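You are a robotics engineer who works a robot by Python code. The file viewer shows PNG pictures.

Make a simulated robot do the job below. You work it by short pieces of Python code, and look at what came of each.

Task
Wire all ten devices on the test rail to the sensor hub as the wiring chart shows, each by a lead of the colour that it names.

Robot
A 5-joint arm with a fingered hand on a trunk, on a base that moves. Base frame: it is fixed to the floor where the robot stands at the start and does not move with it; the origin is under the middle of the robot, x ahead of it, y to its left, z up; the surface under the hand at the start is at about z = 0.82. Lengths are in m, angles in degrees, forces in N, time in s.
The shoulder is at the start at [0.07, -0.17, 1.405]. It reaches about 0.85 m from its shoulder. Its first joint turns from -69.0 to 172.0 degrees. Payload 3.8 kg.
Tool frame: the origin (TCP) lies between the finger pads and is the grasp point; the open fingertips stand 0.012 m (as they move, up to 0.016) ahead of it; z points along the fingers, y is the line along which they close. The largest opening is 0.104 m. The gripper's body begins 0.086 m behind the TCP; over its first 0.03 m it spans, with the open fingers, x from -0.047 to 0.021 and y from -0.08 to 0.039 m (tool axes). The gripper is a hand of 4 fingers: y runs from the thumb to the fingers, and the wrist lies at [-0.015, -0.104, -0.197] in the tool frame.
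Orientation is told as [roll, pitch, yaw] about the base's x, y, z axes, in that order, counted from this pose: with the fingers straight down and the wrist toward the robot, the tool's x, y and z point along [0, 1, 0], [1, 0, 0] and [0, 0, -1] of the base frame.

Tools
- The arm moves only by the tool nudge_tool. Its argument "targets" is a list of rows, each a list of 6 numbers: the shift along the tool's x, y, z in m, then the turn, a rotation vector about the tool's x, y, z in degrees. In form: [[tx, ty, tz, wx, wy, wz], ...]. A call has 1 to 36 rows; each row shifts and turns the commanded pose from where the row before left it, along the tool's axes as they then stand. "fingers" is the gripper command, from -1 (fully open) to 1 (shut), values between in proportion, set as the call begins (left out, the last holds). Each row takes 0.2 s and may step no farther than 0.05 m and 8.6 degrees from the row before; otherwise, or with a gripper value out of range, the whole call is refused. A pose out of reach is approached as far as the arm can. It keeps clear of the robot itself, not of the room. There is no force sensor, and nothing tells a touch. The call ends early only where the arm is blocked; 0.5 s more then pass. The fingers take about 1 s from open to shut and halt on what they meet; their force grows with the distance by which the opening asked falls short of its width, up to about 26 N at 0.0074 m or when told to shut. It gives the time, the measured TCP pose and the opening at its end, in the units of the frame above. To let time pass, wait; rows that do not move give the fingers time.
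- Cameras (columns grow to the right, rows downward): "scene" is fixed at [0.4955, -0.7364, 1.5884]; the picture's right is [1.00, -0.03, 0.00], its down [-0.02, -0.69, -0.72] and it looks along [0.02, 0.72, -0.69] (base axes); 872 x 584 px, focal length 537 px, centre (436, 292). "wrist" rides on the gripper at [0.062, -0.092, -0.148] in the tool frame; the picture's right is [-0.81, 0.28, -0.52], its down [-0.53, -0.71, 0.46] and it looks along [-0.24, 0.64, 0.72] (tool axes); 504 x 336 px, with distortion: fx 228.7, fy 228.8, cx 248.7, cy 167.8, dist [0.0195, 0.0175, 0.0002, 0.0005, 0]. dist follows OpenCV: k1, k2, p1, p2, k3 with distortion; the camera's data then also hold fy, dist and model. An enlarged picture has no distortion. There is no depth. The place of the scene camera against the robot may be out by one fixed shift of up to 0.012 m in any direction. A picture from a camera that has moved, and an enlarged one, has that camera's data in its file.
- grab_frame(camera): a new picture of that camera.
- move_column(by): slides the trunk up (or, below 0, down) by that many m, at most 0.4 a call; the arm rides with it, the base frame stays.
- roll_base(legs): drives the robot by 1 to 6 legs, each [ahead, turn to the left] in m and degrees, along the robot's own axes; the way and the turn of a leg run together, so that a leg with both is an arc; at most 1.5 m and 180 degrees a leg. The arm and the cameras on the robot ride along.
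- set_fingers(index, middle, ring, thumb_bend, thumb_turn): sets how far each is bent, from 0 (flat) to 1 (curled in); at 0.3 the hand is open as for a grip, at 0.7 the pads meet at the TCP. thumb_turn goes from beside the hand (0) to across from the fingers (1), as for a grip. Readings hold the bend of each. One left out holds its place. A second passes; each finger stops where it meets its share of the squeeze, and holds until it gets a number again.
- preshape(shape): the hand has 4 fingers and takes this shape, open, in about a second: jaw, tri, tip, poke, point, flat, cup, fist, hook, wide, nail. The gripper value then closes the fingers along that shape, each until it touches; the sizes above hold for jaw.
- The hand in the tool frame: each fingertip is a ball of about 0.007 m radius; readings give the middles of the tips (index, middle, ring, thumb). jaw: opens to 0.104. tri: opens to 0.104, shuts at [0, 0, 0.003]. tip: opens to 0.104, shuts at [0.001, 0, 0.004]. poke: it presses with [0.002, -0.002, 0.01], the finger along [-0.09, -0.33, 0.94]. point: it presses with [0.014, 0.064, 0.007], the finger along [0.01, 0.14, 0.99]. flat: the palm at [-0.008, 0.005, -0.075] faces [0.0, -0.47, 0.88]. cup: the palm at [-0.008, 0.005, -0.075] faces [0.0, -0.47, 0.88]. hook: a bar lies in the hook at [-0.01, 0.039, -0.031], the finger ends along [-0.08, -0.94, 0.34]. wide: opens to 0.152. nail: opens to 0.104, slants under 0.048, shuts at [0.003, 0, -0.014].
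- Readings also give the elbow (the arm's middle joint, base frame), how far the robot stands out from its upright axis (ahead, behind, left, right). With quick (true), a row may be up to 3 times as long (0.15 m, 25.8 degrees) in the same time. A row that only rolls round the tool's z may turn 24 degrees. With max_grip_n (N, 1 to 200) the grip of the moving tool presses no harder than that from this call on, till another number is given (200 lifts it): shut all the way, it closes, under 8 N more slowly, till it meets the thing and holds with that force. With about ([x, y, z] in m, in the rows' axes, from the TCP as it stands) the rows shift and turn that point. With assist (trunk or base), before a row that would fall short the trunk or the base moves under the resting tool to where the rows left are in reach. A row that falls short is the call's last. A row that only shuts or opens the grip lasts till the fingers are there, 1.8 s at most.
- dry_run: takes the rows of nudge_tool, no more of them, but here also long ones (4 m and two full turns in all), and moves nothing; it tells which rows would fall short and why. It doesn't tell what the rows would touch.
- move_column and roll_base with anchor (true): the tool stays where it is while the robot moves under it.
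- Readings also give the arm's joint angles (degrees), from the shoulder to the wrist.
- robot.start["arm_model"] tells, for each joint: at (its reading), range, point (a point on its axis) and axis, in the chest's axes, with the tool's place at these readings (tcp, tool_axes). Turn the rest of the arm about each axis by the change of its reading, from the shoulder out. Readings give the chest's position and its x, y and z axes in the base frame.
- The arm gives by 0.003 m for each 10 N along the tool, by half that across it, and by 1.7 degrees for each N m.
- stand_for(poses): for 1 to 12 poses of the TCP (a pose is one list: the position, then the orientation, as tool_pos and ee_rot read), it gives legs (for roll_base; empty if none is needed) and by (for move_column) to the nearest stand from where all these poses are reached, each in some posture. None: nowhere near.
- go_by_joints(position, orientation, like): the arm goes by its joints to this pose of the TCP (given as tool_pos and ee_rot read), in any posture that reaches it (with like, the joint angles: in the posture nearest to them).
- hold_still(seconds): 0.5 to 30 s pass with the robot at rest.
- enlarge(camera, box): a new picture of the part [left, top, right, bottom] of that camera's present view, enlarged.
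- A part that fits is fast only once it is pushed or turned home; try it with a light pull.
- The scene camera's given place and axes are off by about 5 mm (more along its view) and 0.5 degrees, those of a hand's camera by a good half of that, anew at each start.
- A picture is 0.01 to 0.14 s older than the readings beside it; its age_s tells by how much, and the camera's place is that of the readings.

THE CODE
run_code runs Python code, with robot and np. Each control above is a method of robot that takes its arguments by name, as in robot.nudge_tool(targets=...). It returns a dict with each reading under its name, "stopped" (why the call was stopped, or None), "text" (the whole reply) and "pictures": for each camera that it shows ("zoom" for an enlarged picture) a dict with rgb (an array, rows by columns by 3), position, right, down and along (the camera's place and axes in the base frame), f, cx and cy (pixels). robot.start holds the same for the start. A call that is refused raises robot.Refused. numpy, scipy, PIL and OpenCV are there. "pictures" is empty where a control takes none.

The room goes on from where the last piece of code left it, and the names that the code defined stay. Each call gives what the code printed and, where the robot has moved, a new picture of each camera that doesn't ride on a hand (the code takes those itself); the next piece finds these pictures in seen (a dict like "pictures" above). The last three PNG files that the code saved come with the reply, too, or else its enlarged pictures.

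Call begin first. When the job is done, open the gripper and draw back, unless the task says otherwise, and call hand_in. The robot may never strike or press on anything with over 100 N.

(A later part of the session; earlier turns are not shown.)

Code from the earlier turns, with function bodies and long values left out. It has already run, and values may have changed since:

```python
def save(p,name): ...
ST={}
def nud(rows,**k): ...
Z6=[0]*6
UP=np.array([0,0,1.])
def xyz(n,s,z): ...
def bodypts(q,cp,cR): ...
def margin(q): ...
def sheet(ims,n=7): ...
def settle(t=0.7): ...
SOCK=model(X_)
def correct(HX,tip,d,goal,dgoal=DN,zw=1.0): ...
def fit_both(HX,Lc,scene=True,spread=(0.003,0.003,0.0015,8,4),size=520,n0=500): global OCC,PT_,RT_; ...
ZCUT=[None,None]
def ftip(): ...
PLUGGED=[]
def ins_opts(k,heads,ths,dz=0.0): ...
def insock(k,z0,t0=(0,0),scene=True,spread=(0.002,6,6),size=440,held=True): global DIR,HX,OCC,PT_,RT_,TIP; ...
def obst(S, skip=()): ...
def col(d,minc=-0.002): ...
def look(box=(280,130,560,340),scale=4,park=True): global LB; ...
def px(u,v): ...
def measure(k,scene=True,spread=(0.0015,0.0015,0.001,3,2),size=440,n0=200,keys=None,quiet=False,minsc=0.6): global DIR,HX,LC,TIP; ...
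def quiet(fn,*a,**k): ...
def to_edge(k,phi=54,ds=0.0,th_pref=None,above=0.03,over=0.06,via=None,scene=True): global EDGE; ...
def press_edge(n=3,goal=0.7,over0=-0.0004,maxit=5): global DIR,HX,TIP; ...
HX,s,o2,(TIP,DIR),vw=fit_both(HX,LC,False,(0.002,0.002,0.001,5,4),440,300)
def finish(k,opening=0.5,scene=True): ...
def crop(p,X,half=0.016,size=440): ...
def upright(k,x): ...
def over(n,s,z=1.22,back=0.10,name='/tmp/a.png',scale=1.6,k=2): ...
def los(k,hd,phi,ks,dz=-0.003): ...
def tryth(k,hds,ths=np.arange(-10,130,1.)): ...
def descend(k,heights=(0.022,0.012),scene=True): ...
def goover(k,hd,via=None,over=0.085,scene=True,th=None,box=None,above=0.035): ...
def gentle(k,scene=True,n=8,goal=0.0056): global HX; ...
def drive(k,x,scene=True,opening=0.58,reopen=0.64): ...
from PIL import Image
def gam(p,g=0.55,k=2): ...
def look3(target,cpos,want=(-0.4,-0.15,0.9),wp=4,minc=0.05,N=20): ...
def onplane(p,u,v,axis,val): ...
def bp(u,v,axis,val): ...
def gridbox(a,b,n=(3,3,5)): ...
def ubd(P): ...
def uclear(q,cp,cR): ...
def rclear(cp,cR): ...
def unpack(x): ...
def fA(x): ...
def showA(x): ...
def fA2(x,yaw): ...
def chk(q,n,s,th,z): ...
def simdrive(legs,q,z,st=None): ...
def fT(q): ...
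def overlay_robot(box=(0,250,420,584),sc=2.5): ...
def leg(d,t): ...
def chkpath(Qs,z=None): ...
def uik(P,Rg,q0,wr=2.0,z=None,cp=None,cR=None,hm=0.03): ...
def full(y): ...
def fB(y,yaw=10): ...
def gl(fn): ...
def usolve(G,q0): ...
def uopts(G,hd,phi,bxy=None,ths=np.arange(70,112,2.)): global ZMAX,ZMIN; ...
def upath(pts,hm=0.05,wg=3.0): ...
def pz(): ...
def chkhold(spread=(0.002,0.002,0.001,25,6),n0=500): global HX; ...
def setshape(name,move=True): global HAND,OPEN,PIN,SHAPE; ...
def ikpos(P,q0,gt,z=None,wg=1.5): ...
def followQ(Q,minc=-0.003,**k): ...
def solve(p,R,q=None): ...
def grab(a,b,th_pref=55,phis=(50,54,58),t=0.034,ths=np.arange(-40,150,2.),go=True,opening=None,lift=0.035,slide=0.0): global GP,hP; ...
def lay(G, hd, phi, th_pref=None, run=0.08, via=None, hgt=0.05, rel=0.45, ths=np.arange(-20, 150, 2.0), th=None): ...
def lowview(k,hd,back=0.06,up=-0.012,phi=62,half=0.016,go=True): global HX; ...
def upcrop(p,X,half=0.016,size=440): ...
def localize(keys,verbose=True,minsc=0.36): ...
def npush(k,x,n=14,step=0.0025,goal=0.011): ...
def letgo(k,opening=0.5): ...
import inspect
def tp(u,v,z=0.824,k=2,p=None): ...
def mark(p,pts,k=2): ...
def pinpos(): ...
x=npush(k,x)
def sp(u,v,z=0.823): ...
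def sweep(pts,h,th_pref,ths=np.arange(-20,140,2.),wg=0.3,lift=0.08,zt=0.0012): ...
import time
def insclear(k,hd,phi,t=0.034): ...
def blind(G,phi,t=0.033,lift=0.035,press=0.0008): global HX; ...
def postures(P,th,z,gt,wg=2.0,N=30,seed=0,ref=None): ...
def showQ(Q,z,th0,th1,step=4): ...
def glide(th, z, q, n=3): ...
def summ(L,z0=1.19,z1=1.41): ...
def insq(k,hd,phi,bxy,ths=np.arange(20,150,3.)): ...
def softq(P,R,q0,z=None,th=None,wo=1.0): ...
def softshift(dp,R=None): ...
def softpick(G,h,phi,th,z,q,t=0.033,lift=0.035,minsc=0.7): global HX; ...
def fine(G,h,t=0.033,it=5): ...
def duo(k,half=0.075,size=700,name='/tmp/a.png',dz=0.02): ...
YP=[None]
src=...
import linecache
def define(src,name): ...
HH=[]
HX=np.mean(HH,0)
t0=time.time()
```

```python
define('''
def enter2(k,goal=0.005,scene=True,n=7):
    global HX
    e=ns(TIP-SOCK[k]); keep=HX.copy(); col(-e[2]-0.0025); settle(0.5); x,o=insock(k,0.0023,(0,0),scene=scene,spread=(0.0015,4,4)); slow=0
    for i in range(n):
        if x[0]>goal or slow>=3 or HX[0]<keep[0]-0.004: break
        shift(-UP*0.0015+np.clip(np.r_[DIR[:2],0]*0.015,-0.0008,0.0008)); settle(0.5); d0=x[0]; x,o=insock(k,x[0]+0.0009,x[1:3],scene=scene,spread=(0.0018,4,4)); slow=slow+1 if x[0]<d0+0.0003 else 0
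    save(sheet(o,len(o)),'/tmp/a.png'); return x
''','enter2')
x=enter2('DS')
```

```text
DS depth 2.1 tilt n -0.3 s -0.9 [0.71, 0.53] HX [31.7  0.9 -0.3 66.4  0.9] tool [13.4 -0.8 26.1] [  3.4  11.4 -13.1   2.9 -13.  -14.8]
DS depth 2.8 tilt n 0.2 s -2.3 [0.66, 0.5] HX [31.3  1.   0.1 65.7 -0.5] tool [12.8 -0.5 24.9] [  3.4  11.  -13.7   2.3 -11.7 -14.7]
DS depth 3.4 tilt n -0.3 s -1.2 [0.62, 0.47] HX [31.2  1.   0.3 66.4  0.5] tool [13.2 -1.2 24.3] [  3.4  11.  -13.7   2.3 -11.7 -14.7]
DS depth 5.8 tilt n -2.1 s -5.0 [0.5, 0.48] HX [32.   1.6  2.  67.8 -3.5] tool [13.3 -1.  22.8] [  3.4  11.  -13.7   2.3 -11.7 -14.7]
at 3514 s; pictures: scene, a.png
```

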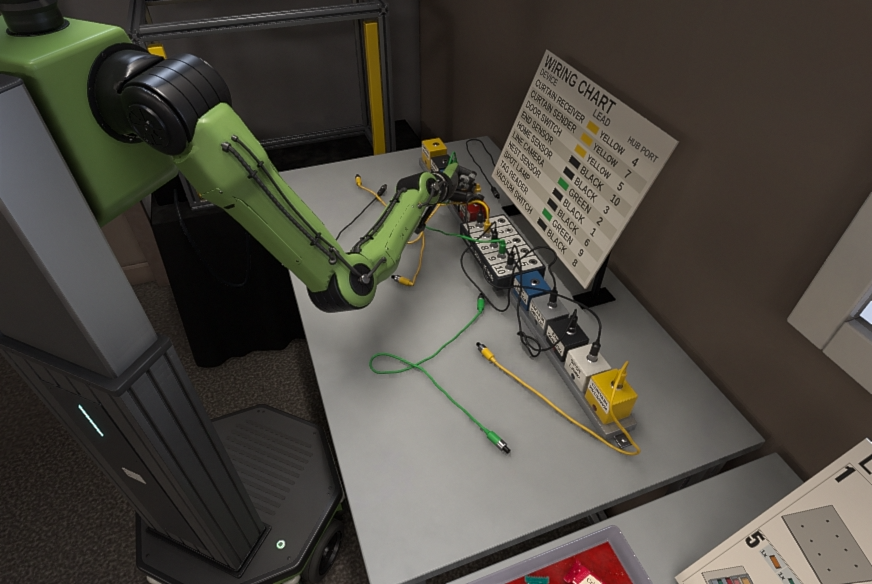

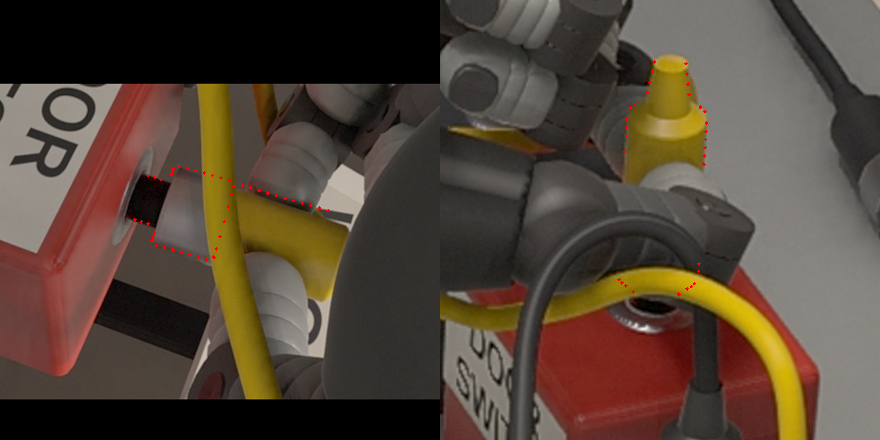

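```python
src=inspect.getsource(insock)
src=src.replace("    OCC=occluders(pt,Rt); ZCUT[0]=X[2]+0.0005\n","""    OCC=occluders(pt,Rt); ZCUT[0]=X[2]+0.0005; ft=ftip(); ym=(ft[1]+ft[4])/2000+0.0005; hold=gap()<28.5
    def yof(x):
        tp,d=mk(x); a,d=Rt.T@(tp-pt),Rt.T@d; return (a-((a-PIN)@d)*d-PIN)[1]
""").replace("+(x[4]/0.0003)**2),n0=250)","+(x[4]/0.0003)**2)+(0.02*((yof(x)-ym)/0.0009)**2 if hold else 0),n0=250)").replace("near(k,8)","near(k,5)")
define(src,'insock')
x,o=insock('DS',x[0],(0,0),spread=(0.0018,4,4)); x=npush('DS',x)
```

```text
DS depth 4.7 tilt n -0.7 s -1.5 [0.56, 0.47] HX [31.   1.   0.2 66.8  0.2] tool [13.3 -1.  22.8] [  3.4  11.  -13.7   2.3 -11.7 -14.7]
DS depth 5.7 tilt n 0.7 s -1.4 [0.48, 0.41] HX [31.   0.   0.3 65.5  0.2] tool [13.7 -1.2 21.8] [  2.9  11.  -14.1   1.6 -11.2 -16.2]
DS depth 6.3 tilt n 0.7 s -1.6 [0.49, 0.41] HX [30.8  0.4  0.7 65.6 -0.2] tool [13.3 -1.5 21.1] [  2.9  11.  -14.1   1.6 -11.2 -16.2]
DS depth 7.0 tilt n -0.4 s -2.2 [0.43, 0.46] HX [30.7  1.2  1.3 66.7 -0.8] tool [12.8 -1.5 20.3] [  2.9  11.8 -13.5   1.6 -11.2 -16.2]
DS depth 7.1 tilt n -0.5 s -1.6 [0.42, 0.46] HX [30.2  0.4  0.8 67.  -0.4] tool [13.7 -1.6 19.7] [  2.9  11.8 -13.5   1.6 -11.2 -16.2]
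DS depth 7.6 tilt n -0.8 s -2.5 [0.4, 0.46] HX [30.6  0.5  1.8 67.3 -1.3] tool [13.8 -2.2 19.7] [  2.9  11.8 -13.5   1.6 -11.2 -16.2]
DS depth 10.6 tilt n -1.8 s 0.8 [0.31, 0.44] HX [30.3 -0.1  0.5 68.6  1.9] tool [14.8 -2.4 16.3] [  2.9  11.8 -13.5   1.6 -11.2 -16.2]
DS depth 11.0 tilt n 1.1 s 1.4 [0.32, 0.44] HX [30.3  0.3  1.  65.9  2.7] tool [13.5 -3.4 15.9] [  2.9  11.8 -13.5   1.6 -11.2 -16.2]
DS depth 11.4 tilt n -0.0 s 0.0 [0.34, 0.46] HX [30.3  0.   0.8 67.1  1.1] tool [14.  -2.4 15.6] [  2.9  11.8 -13.5   2.1 -11.5 -17. ]
at 3527 s; pictures: scene, a.png
```

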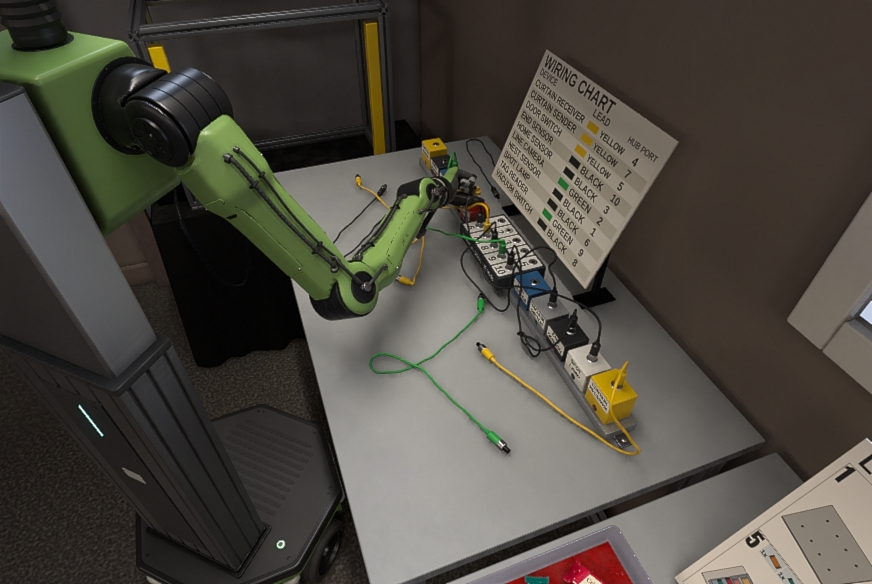

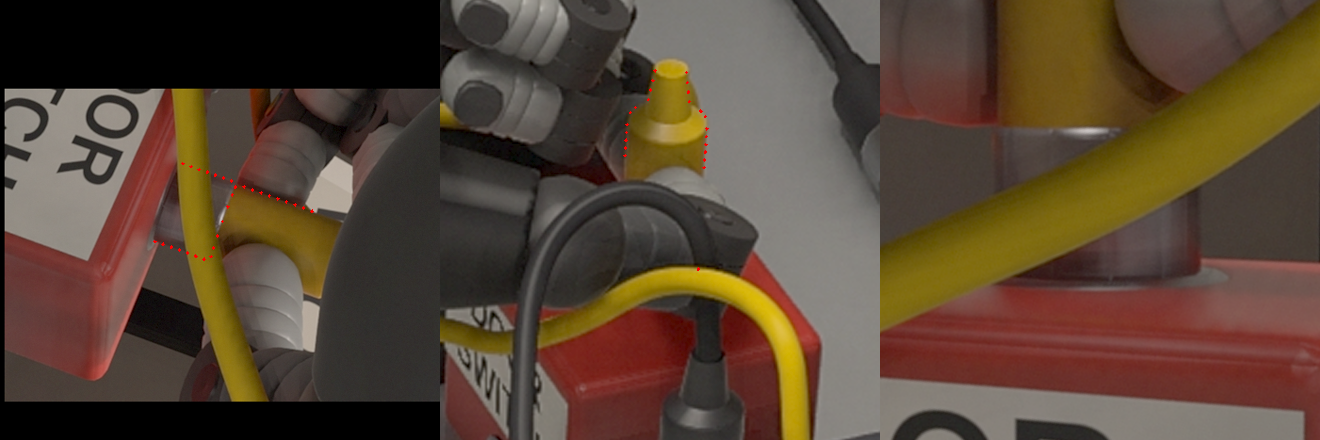

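```python
letgo('DS',opening=0.54); look((290,130,650,480),3); print(PLUGGED)
```

```text
['10', 'ES', '6', '7', '8', '9', 'TR', 'CR', 'VS', 'SL', 'DS']
at 3546 s; pictures: scene, b.png, a.png
```

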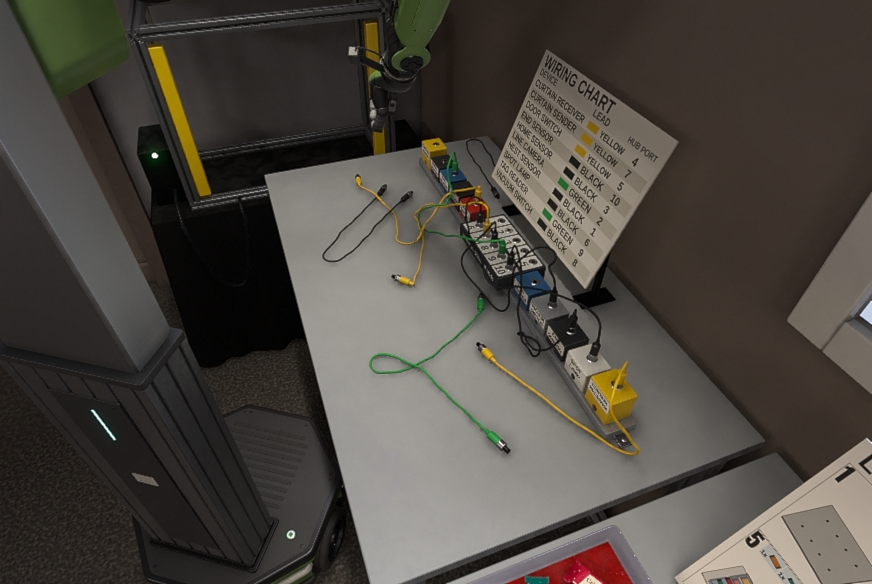

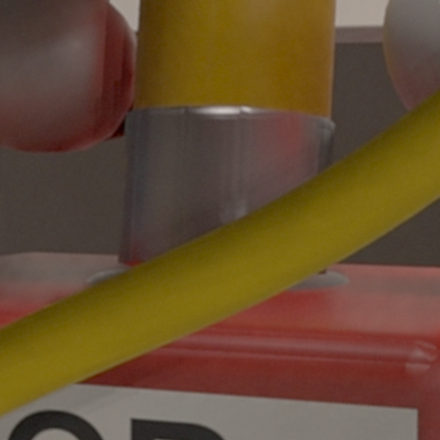

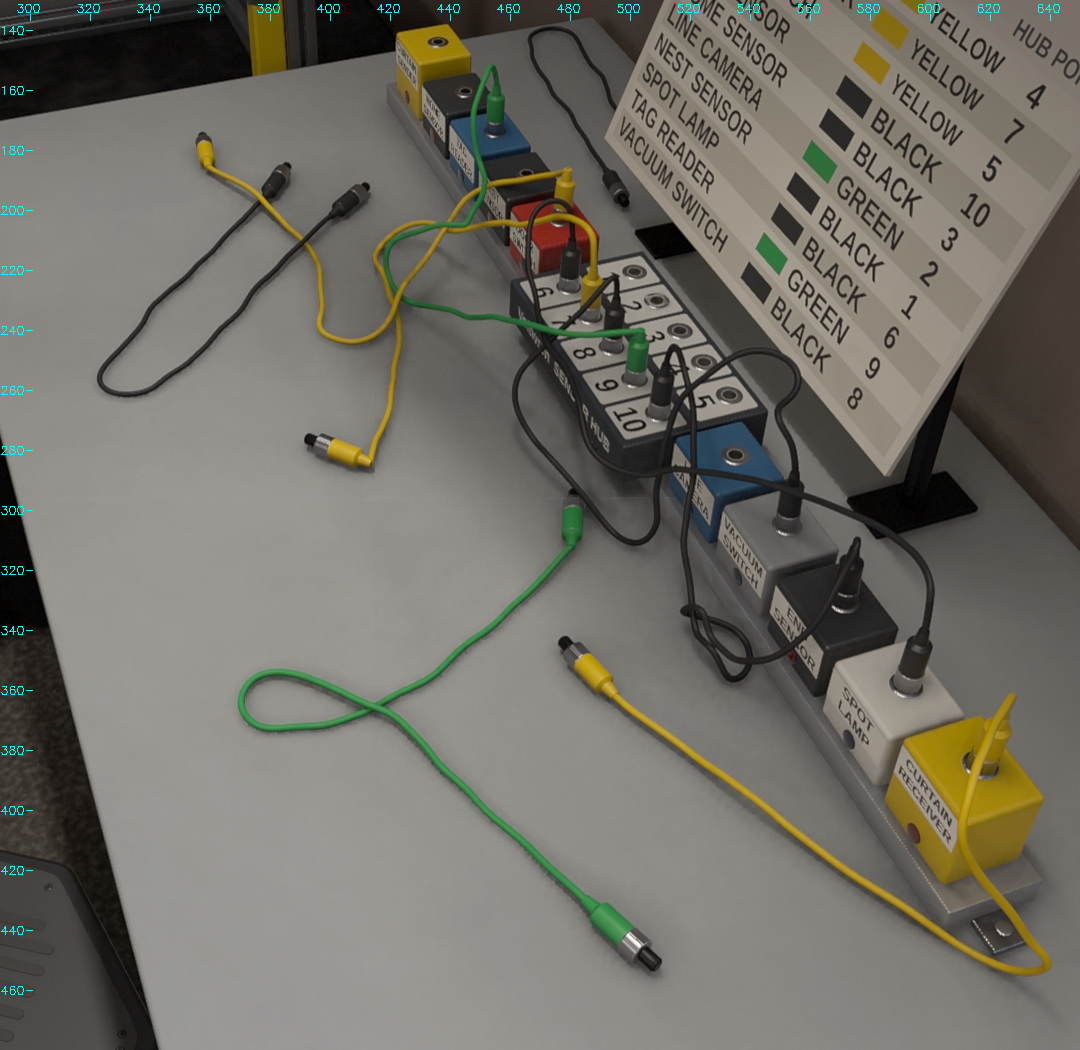

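```python
o=grab(px(366,186),px(340,208),th_pref=100,phis=(55,58),t=0.033,ths=np.arange(70,130,1.))
for hd in(-15,-10,-5,0,5):
    L=ins_opts('NS',[hd],np.arange(40,120,3.))
    print(hd,[(int(o['th']),float(round(o['z'],2)),int(margin(o['q'])),float(round(o['g'],1)),round(o['c']*1000)) for o in L])
```

```text
plug [0.5579 0.2486 0.8271] head 56.4 [2.13]
phi 55
  th 104 z 1.237 [ -10.   46.  101. -101.  154.] m 13 g 1.8
 pick offset [ -0.5   0.9 -19.4] head 55.3 [1.28]
 pick offset [ 0.9  0.8 -4. ] head 49.7 [1.41]
HX [33.6  2.8  0.4 64.  -1.3] [1.73] open 0.0087 [  3.9  10.5 -12.9   3.2 -14.3 -15.5]
w -0.2 gap 24.8
  hold [33.6  3.3  0.6 64.7 -1.9] [1.74] w 0.1 gap 24.8 [  3.9  10.5 -12.9   3.2 -14.3 -15.5]
-15 []
-10 [(40, 1.41, 13, 1.1, 16)]
-5 [(67, 1.28, 46, 1.5, 16), (70, 1.25, 48, 2.1, 16), (73, 1.23, 43, 2.4, 16), (76, 1.21, 39, 2.7, 16), (79, 1.18, 35, 2.4, 16)]
0 [(76, 1.27, 48, 1.1, 15), (79, 1.21, 39, 1.1, 15)]
5 []
at 3568 s; pictures: scene, a.png
```

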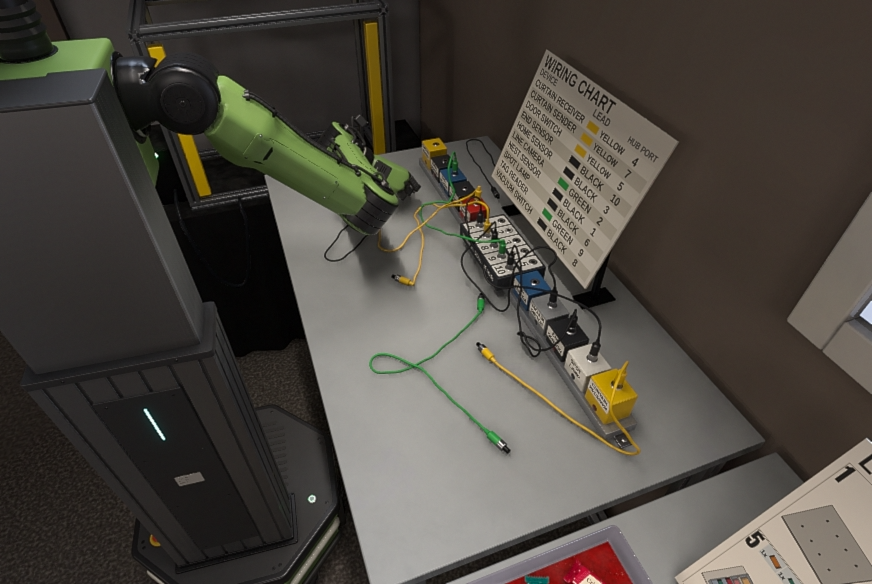

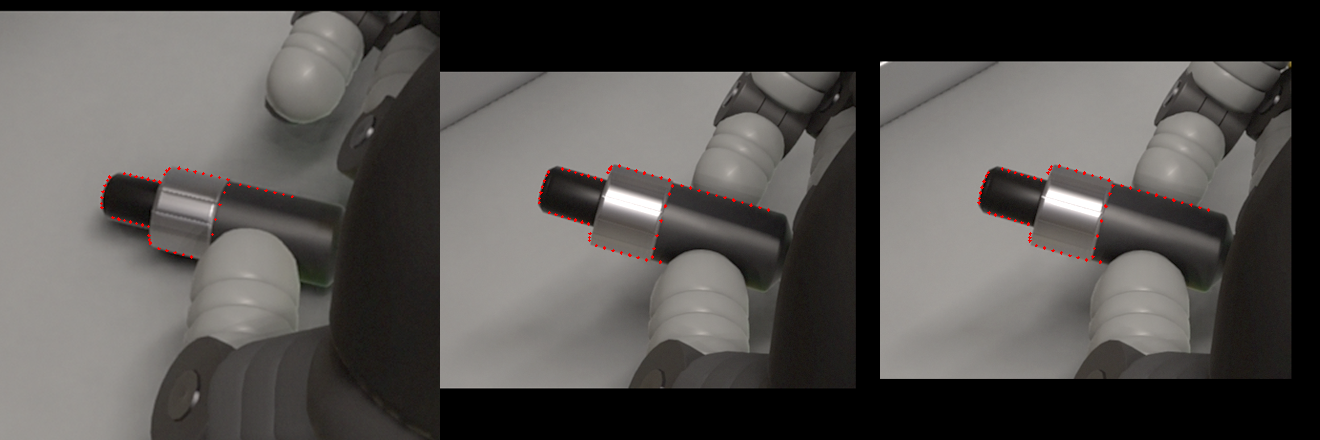

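```python
o=goover('NS',-5,th=70,over=0.13,above=0.08,via=xyz(0.55,0.25,0),box=(300,110,540,290)); duo('NS',name='/tmp/c.png',half=0.11,dz=0.06)
```

```text
transit: zc 1.384 turns 3 clear 0.096 far 0.00 n 0.51..0.69 s 0.13..0.32 z 0.97..1.04
  loc [ 0.8  0.6 -0. ] [ 1.1 -1.5  0. ] socks ['NS', 'HS', 'CS'] patches 5/5 rms 0.8 learnt 15
HX [33.7  0.9 -0.5 71.6  0.1] [1.26, 1.16] | tip-sock n,s,z [-6.8 -0.  77.3] tilt [-6.6  2.4] gap 24.9
w -0.2 gap 24.9 [  4.1  11.1 -13.6   3.5 -13.8 -14.9]
at 3588 s; pictures: scene, b.png, a.png, c.png
```

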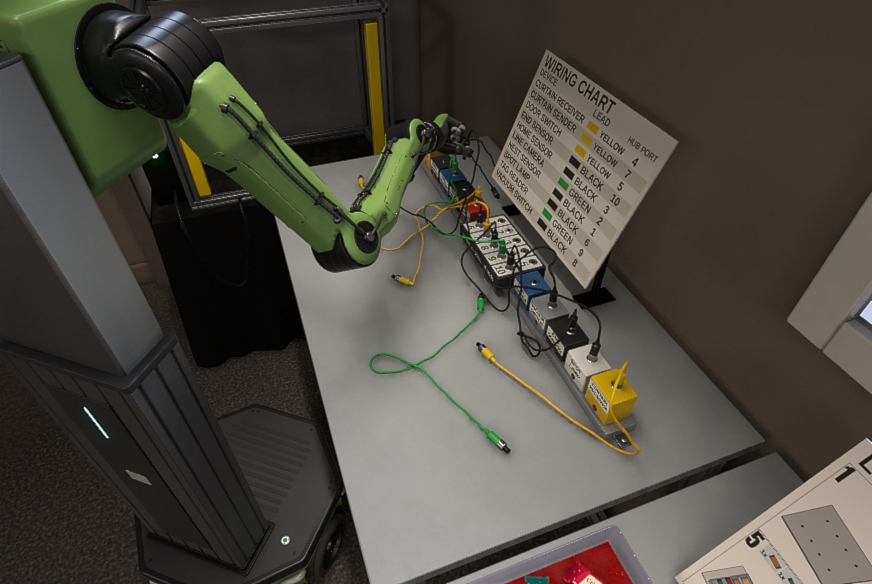

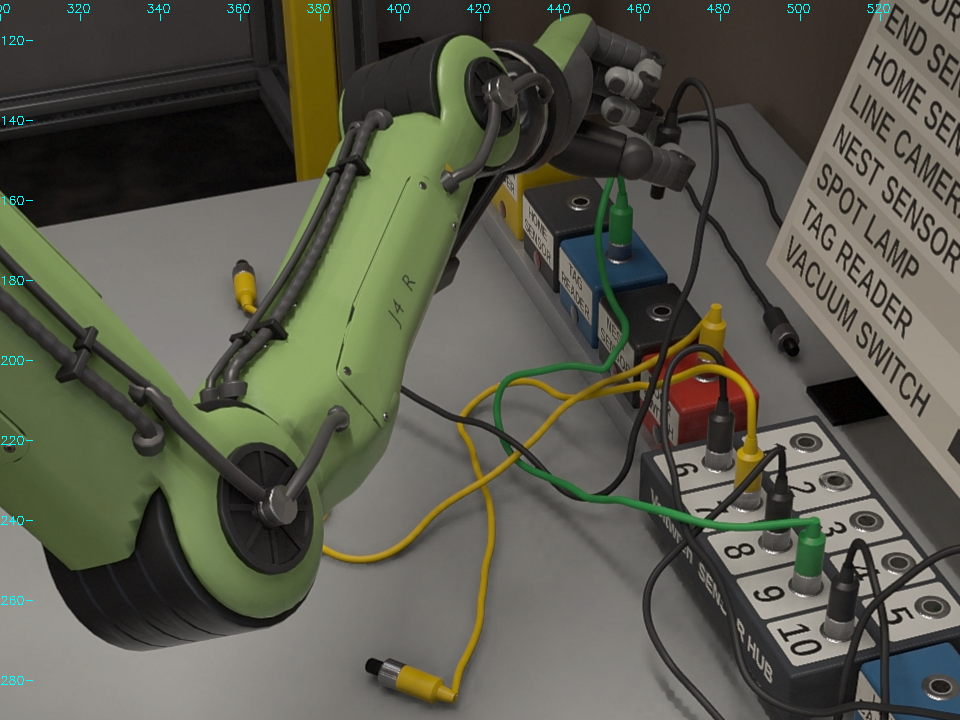

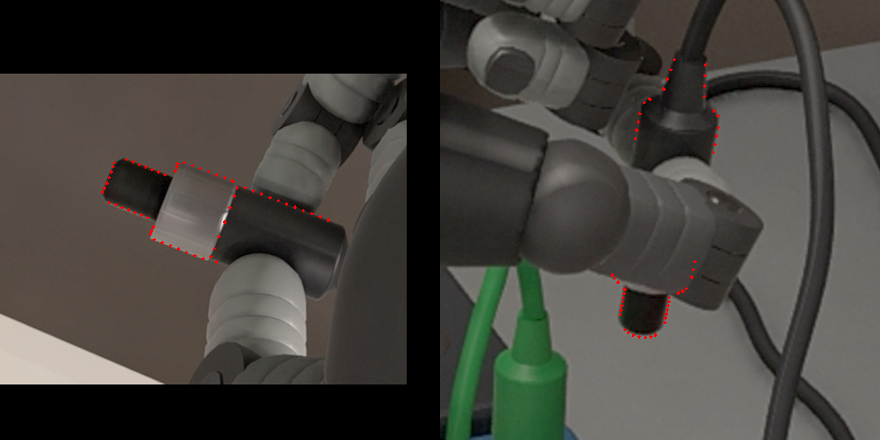

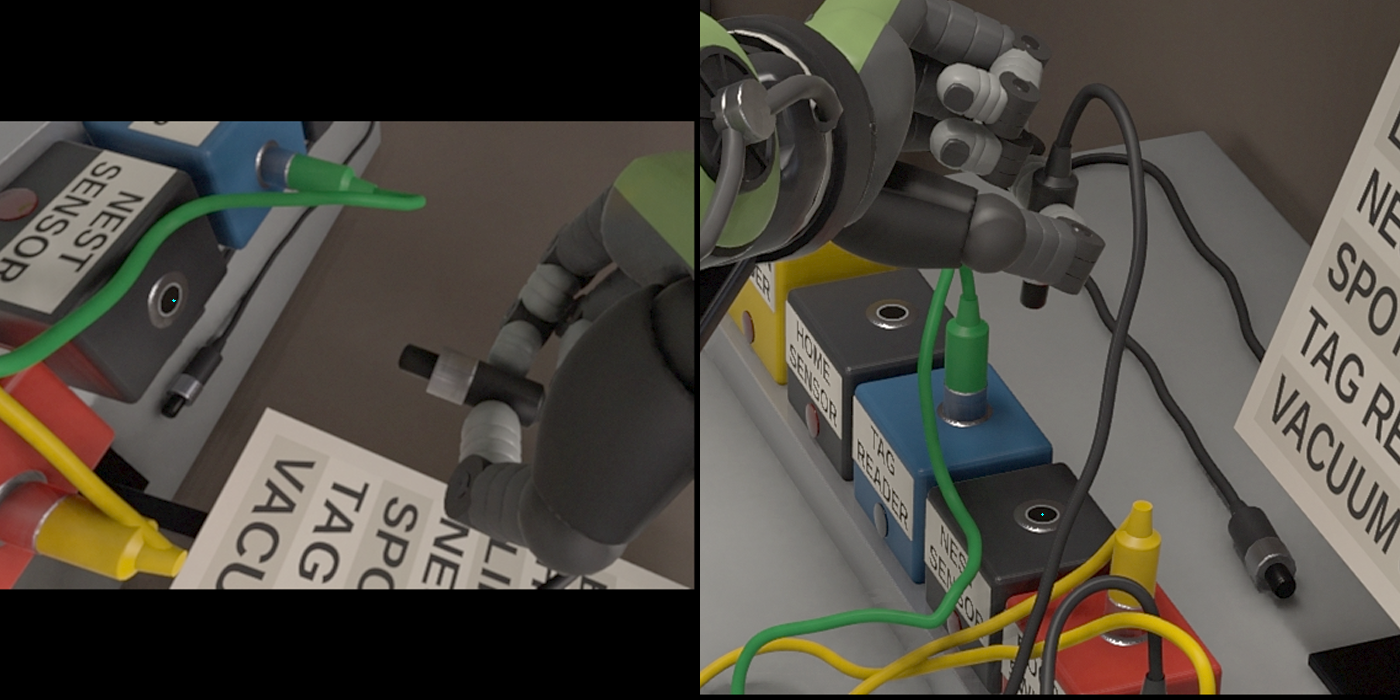

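```python
k='NS'; nud([Z6],fingers=1,max_grip_n=14); ZCUT[1]=None
correct(HX,TIP,DIR,SOCK[k]+UP*0.035); o=measure(k); correct(HX,TIP,DIR,SOCK[k]+UP*0.014); o=measure(k); save(sheet(o,len(o)),'/tmp/b.png'); print(align2(k)); showtip(k)
S=bodypts(ST['q'],ST['cp'],ST['cR']); print(np.round(obst(S-[0,0,0.016,0])[:20]*1000))
```

```text
loc [ 1.5 -0.1 -0.8] [-0.8  0.2 -0.3] socks ['NS'] patches 2/2 rms 0.8 learnt 0
HX [33.6  1.2 -0.5 71.2 -1.5] [1.32, 1.3] | tip-sock n,s,z [ 0.1 -1.7 35.4] tilt [ 0.4 -1.8] gap 25.3
  loc [ 1.1  0.8 -0.5] [0.5 0.2 0. ] socks [] patches 10/10 rms 0.5 learnt 0
HX [33.5  1.6 -0.3 70.4 -1.4] [1.33, 0.72] | tip-sock n,s,z [ 0.7  0.6 14.4] tilt [0.7 0.2] gap 25.1
  loc [ 0.2 -0.1 -0.2] [-0.   0.  -0.2] socks [] patches 11/11 rms 0.4 learnt 0
   tip-sock [ 0.3 -0.3  4.2] tilt [0.6 0.2]
True
[ 17.  17.  19.  24.  33.  16.  17.  23.  29.  44.  34.  38.  46.  55.  56.  41.  59.  81.  50. 107.]
at 3595 s; pictures: scene, b.png, a.png
```

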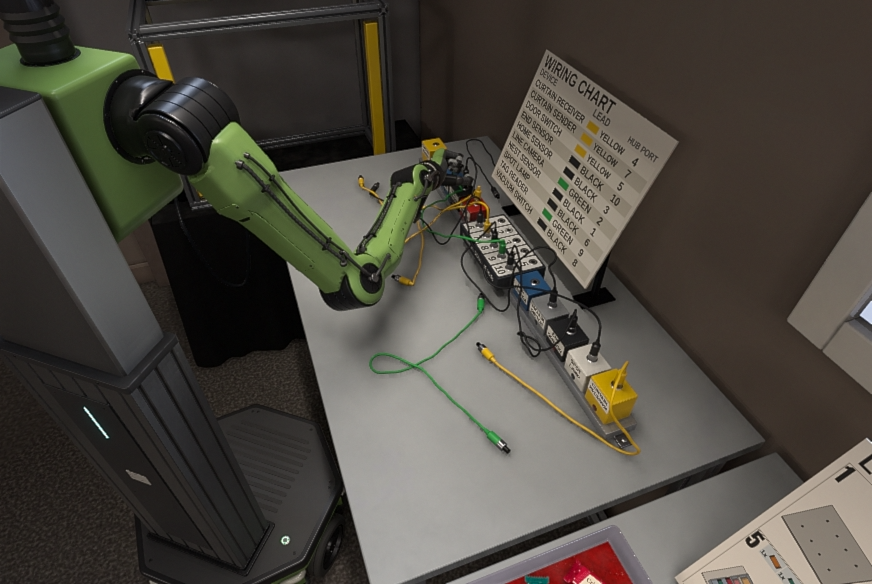

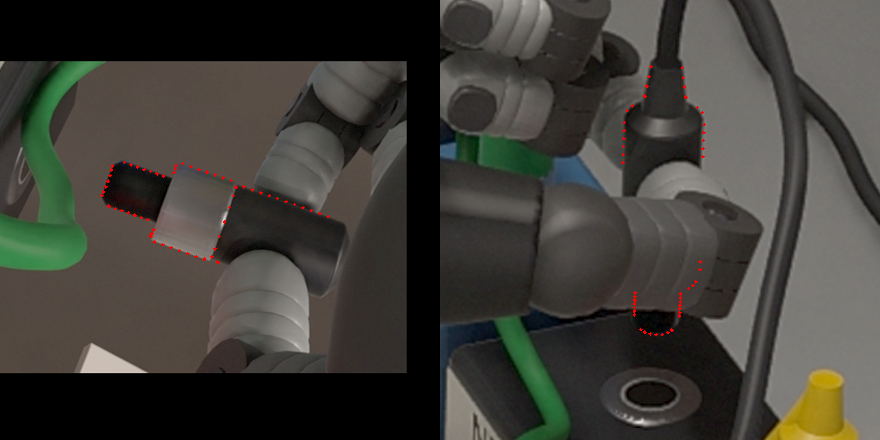

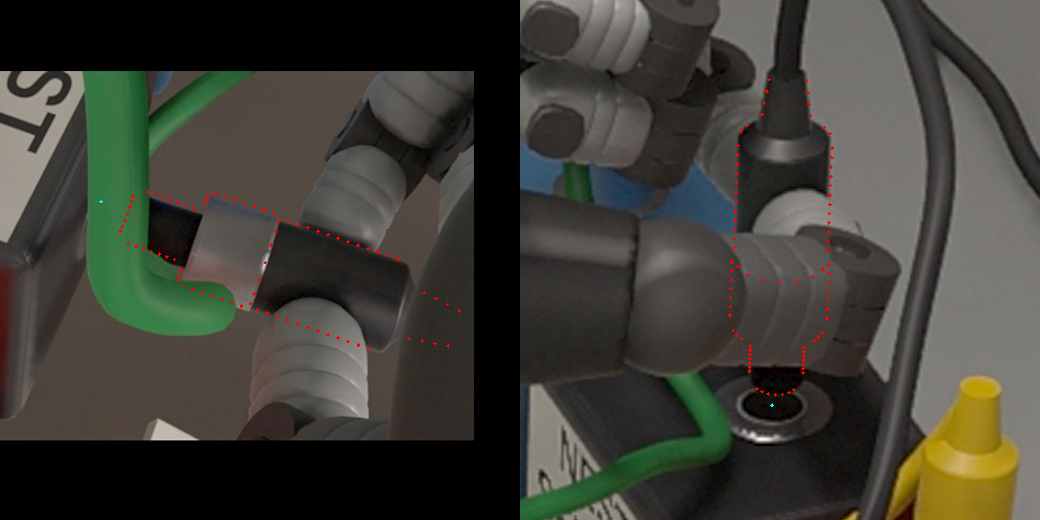

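```python
x=enter2(k); Image.open('/tmp/a.png').save('/tmp/b.png')
if x[0]>0.0045: x=npush(k,x)
```

```text
NS depth 2.7 tilt n 0.2 s -5.2 [0.74, 0.66] HX [34.7  0.2 -0.1 71.  -7.2] tool [14.   3.1 29.6] [ 10.1  10.2 -12.2   3.8 -13.2 -14.7]
NS depth 2.6 tilt n -0.4 s -2.8 [0.67, 0.59] HX [34.8  0.3 -0.2 71.6 -5. ] tool [14.4  1.8 29.9] [ 11.5   9.4 -12.3   4.  -12.  -14.7]
NS depth 3.3 tilt n -0.4 s -3.8 [0.69, 0.6] HX [35.1  0.4  0.2 71.7 -6.1] tool [14.3  2.  29.5] [ 11.5   9.4 -12.3   4.  -12.  -14.7]
NS depth 4.9 tilt n -0.9 s -2.8 [0.56, 0.58] HX [35.2  0.5  0.1 72.2 -5.1] tool [14.5  1.4 28. ] [ 11.5   9.4 -12.3   4.  -12.  -14.7]
NS depth 5.0 tilt n -0.7 s -0.9 [0.56, 0.58] HX [35.   0.5 -0.1 72.3 -3.1] tool [14.4  0.6 27.8] [ 11.1  11.2 -11.3   4.  -12.  -14.7]
NS depth 5.1 tilt n 2.9 s 5.5 [0.43, 0.68] HX [30.6  0.7  0.3 68.4  3.9] tool [12.3 -3.2 23. ] [  4.4  10.7 -12.    2.4 -11.1 -15.5]
NS depth 5.7 tilt n 2.5 s 4.5 [0.47, 0.67] HX [30.6  0.8  0.4 68.9  2.8] tool [12.5 -2.7 22.6] [  4.4  10.7 -12.    2.1 -11.1 -17.1]
NS depth 6.6 tilt n 0.4 s 2.2 [0.43, 0.64] HX [30.2  0.6  0.5 71.2  0.5] tool [13.6 -1.5 21.4] [  4.4  10.7 -12.    0.8 -11.2 -16.9]
at 3607 s; pictures: scene, b.png, a.png
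```

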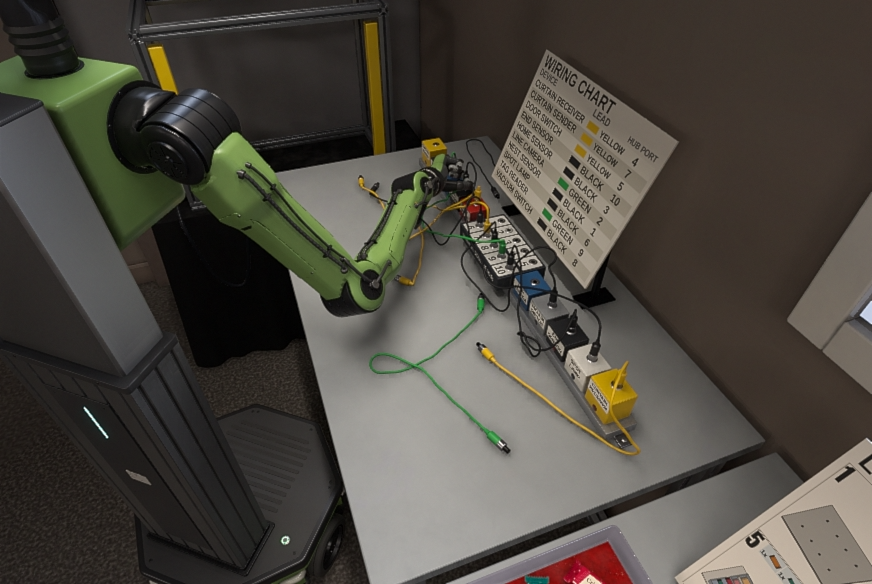

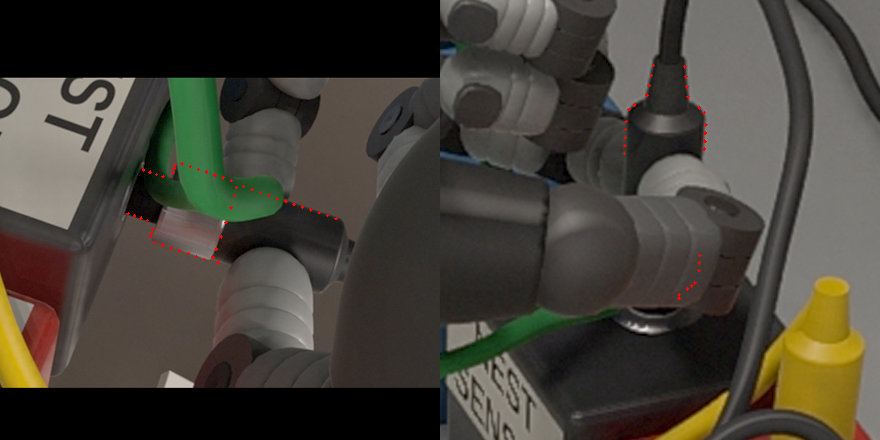

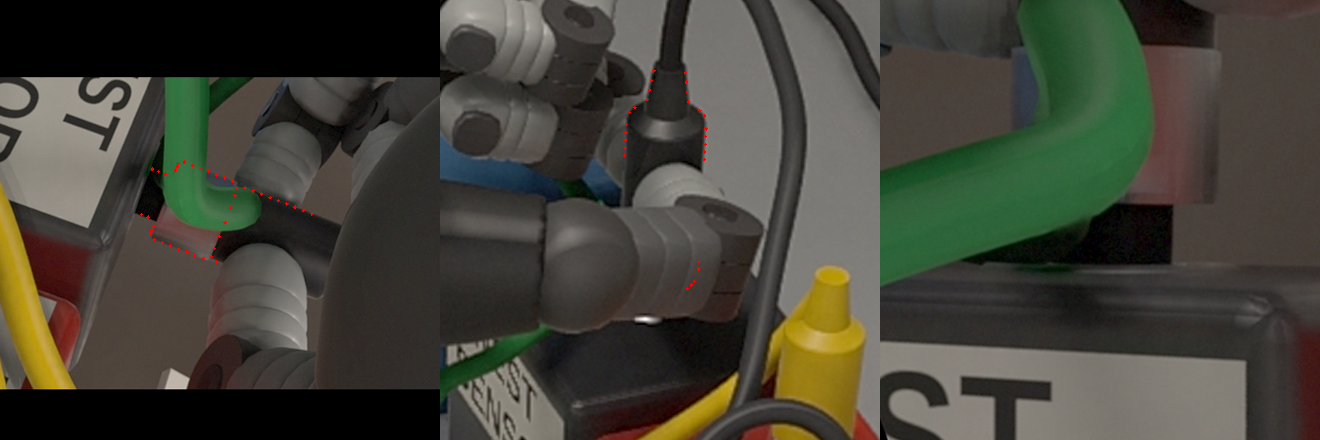

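```python
x=npush(k,x,n=8)
```

```text
NS depth 6.6 tilt n -0.3 s 0.2 [0.36, 0.69] HX [29.6  0.9  0.7 72.  -1.7] tool [13.9 -0.8 20.8] [  4.4  10.7 -12.    0.8 -11.2 -16.9]
NS depth 7.0 tilt n -0.9 s 0.2 [0.39, 0.66] HX [29.6  0.8  0.6 72.6 -1.7] tool [14.1 -0.8 20.5] [  4.4  10.7 -12.   -0.3 -11.1 -16.9]
NS depth 7.5 tilt n -1.5 s -1.3 [0.41, 0.66] HX [29.3  0.9  0.8 73.3 -3.4] tool [14.3 -0.3 19.8] [  4.4  10.7 -12.   -0.3 -11.1 -16.9]
NS depth 9.6 tilt n -0.6 s 2.8 [0.46, 0.62] HX [29.6 -0.3 -0.3 72.4  0.6] tool [15.  -0.8 17.8] [  3.5  10.8 -12.1  -0.3 -11.1 -16.9]
NS depth 11.3 tilt n -1.8 s -0.0 [0.4, 0.66] HX [29.6  0.6  0.6 73.8 -2.1] tool [14.6 -0.6 16.3] [  4.3  11.  -12.    0.1 -11.4 -17.5]
NS depth 11.3 tilt n -2.6 s -0.5 [0.38, 0.67] HX [29.7  0.5  0.8 75.1 -2.4] tool [14.8 -0.5 16.5] [  4.3  11.  -12.    0.3 -10.9 -16.9]
at 3618 s; pictures: scene, a.png
```

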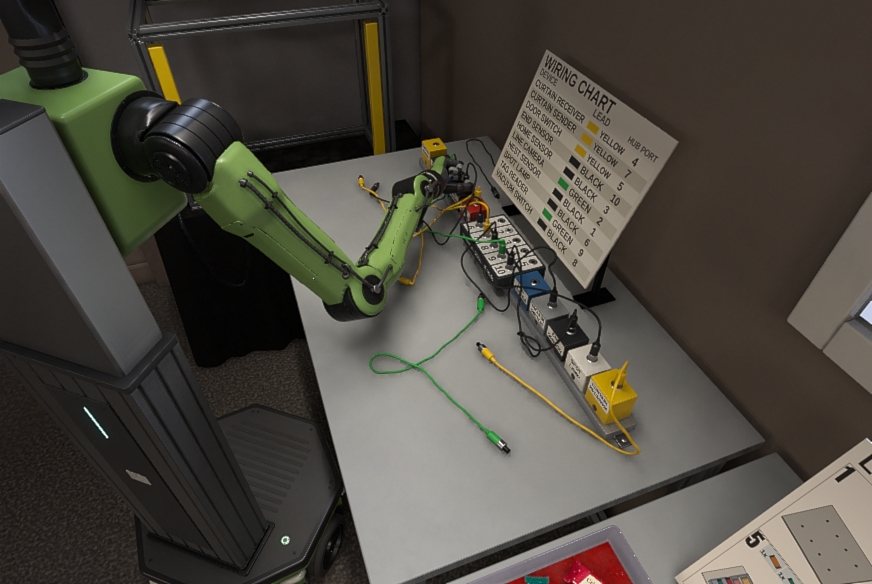

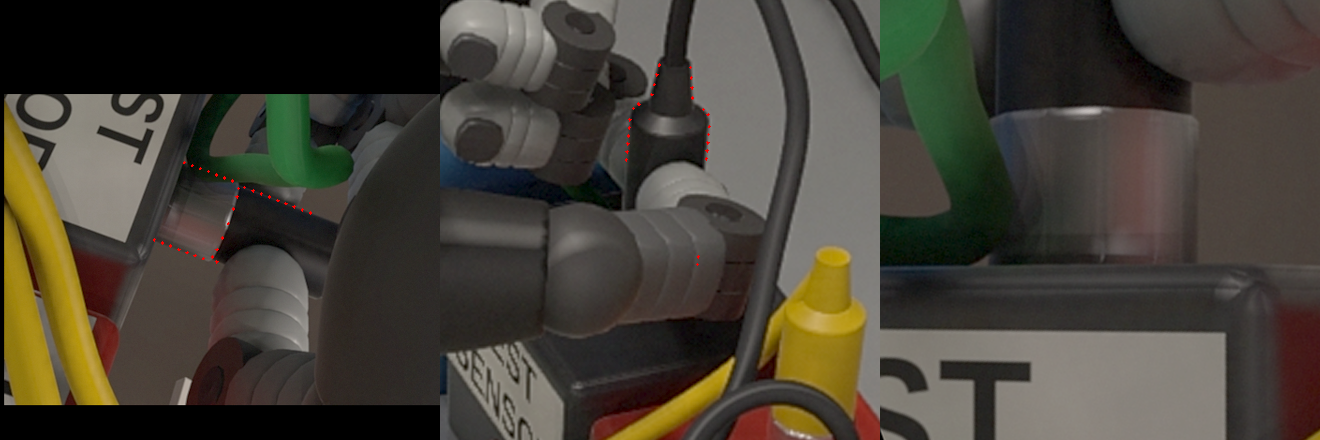

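```python
letgo('NS',opening=0.54); look((290,130,650,480),3); print(PLUGGED)
```

```text
['10', 'ES', '6', '7', '8', '9', 'TR', 'CR', 'VS', 'SL', 'DS', 'NS']
at 3637 s; pictures: scene, b.png, a.png
```

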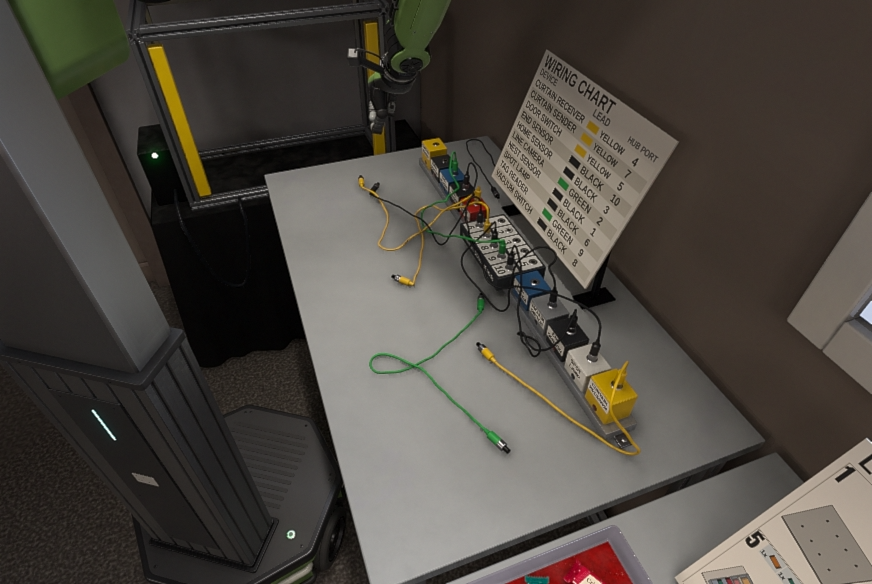

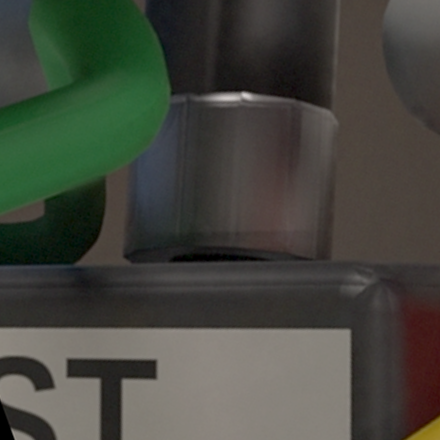

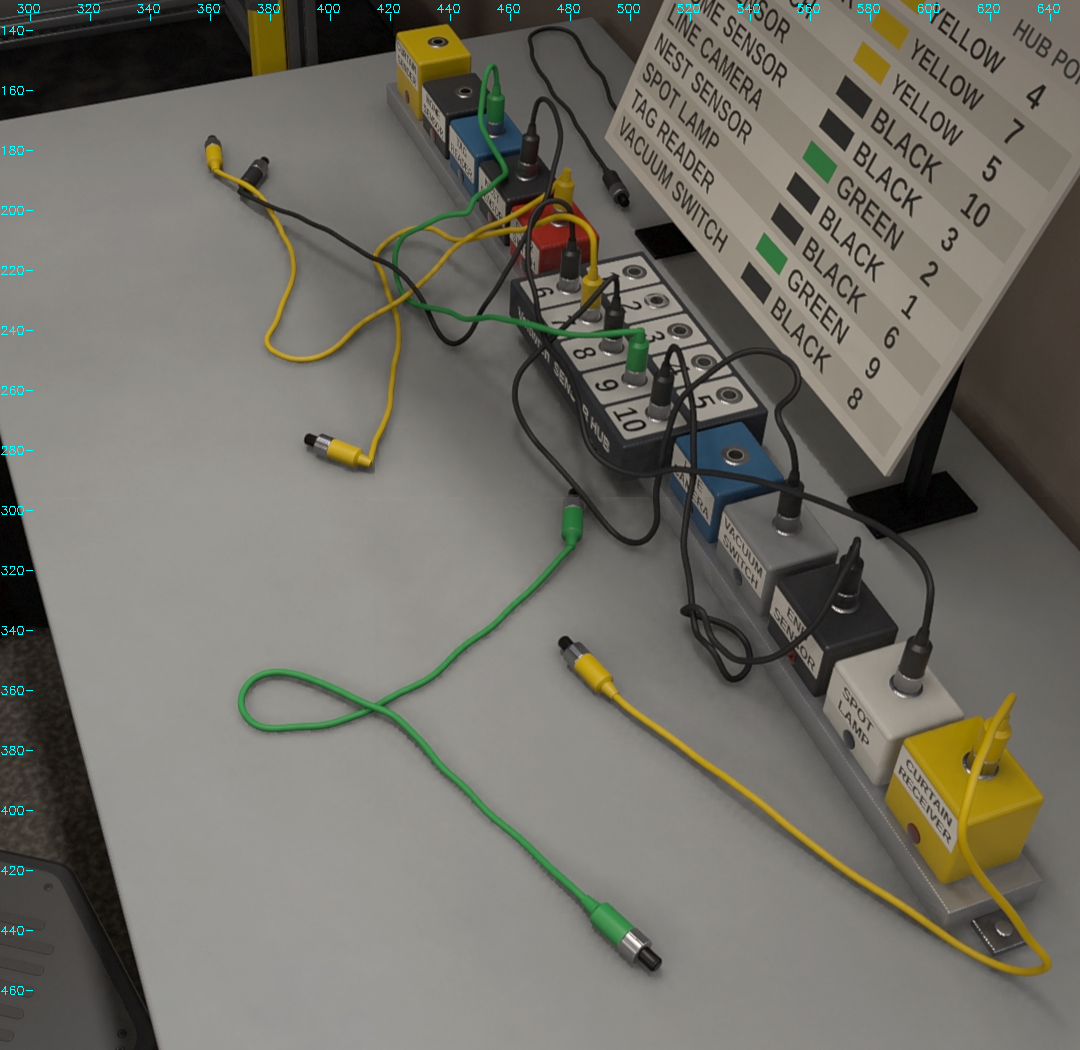

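```python
look((350,160,510,290),6,park=False); Image.open('/tmp/a.png').save('/tmp/b.png')
p=over(0.53,0.17,z=1.22,back=0.08,scale=1.5,k=3)
```

```text
look (np.float64(0.02197449284638388), array([  20.2376,   23.4454,   98.3103, -106.8456,  -11.6723]), np.float64(0.11756675276906785)) tool [ 0.472 -0.377  1.083] cam [ 0.453 -0.25   1.217]
at 3642 s; pictures: scene, b.png, a.png
```

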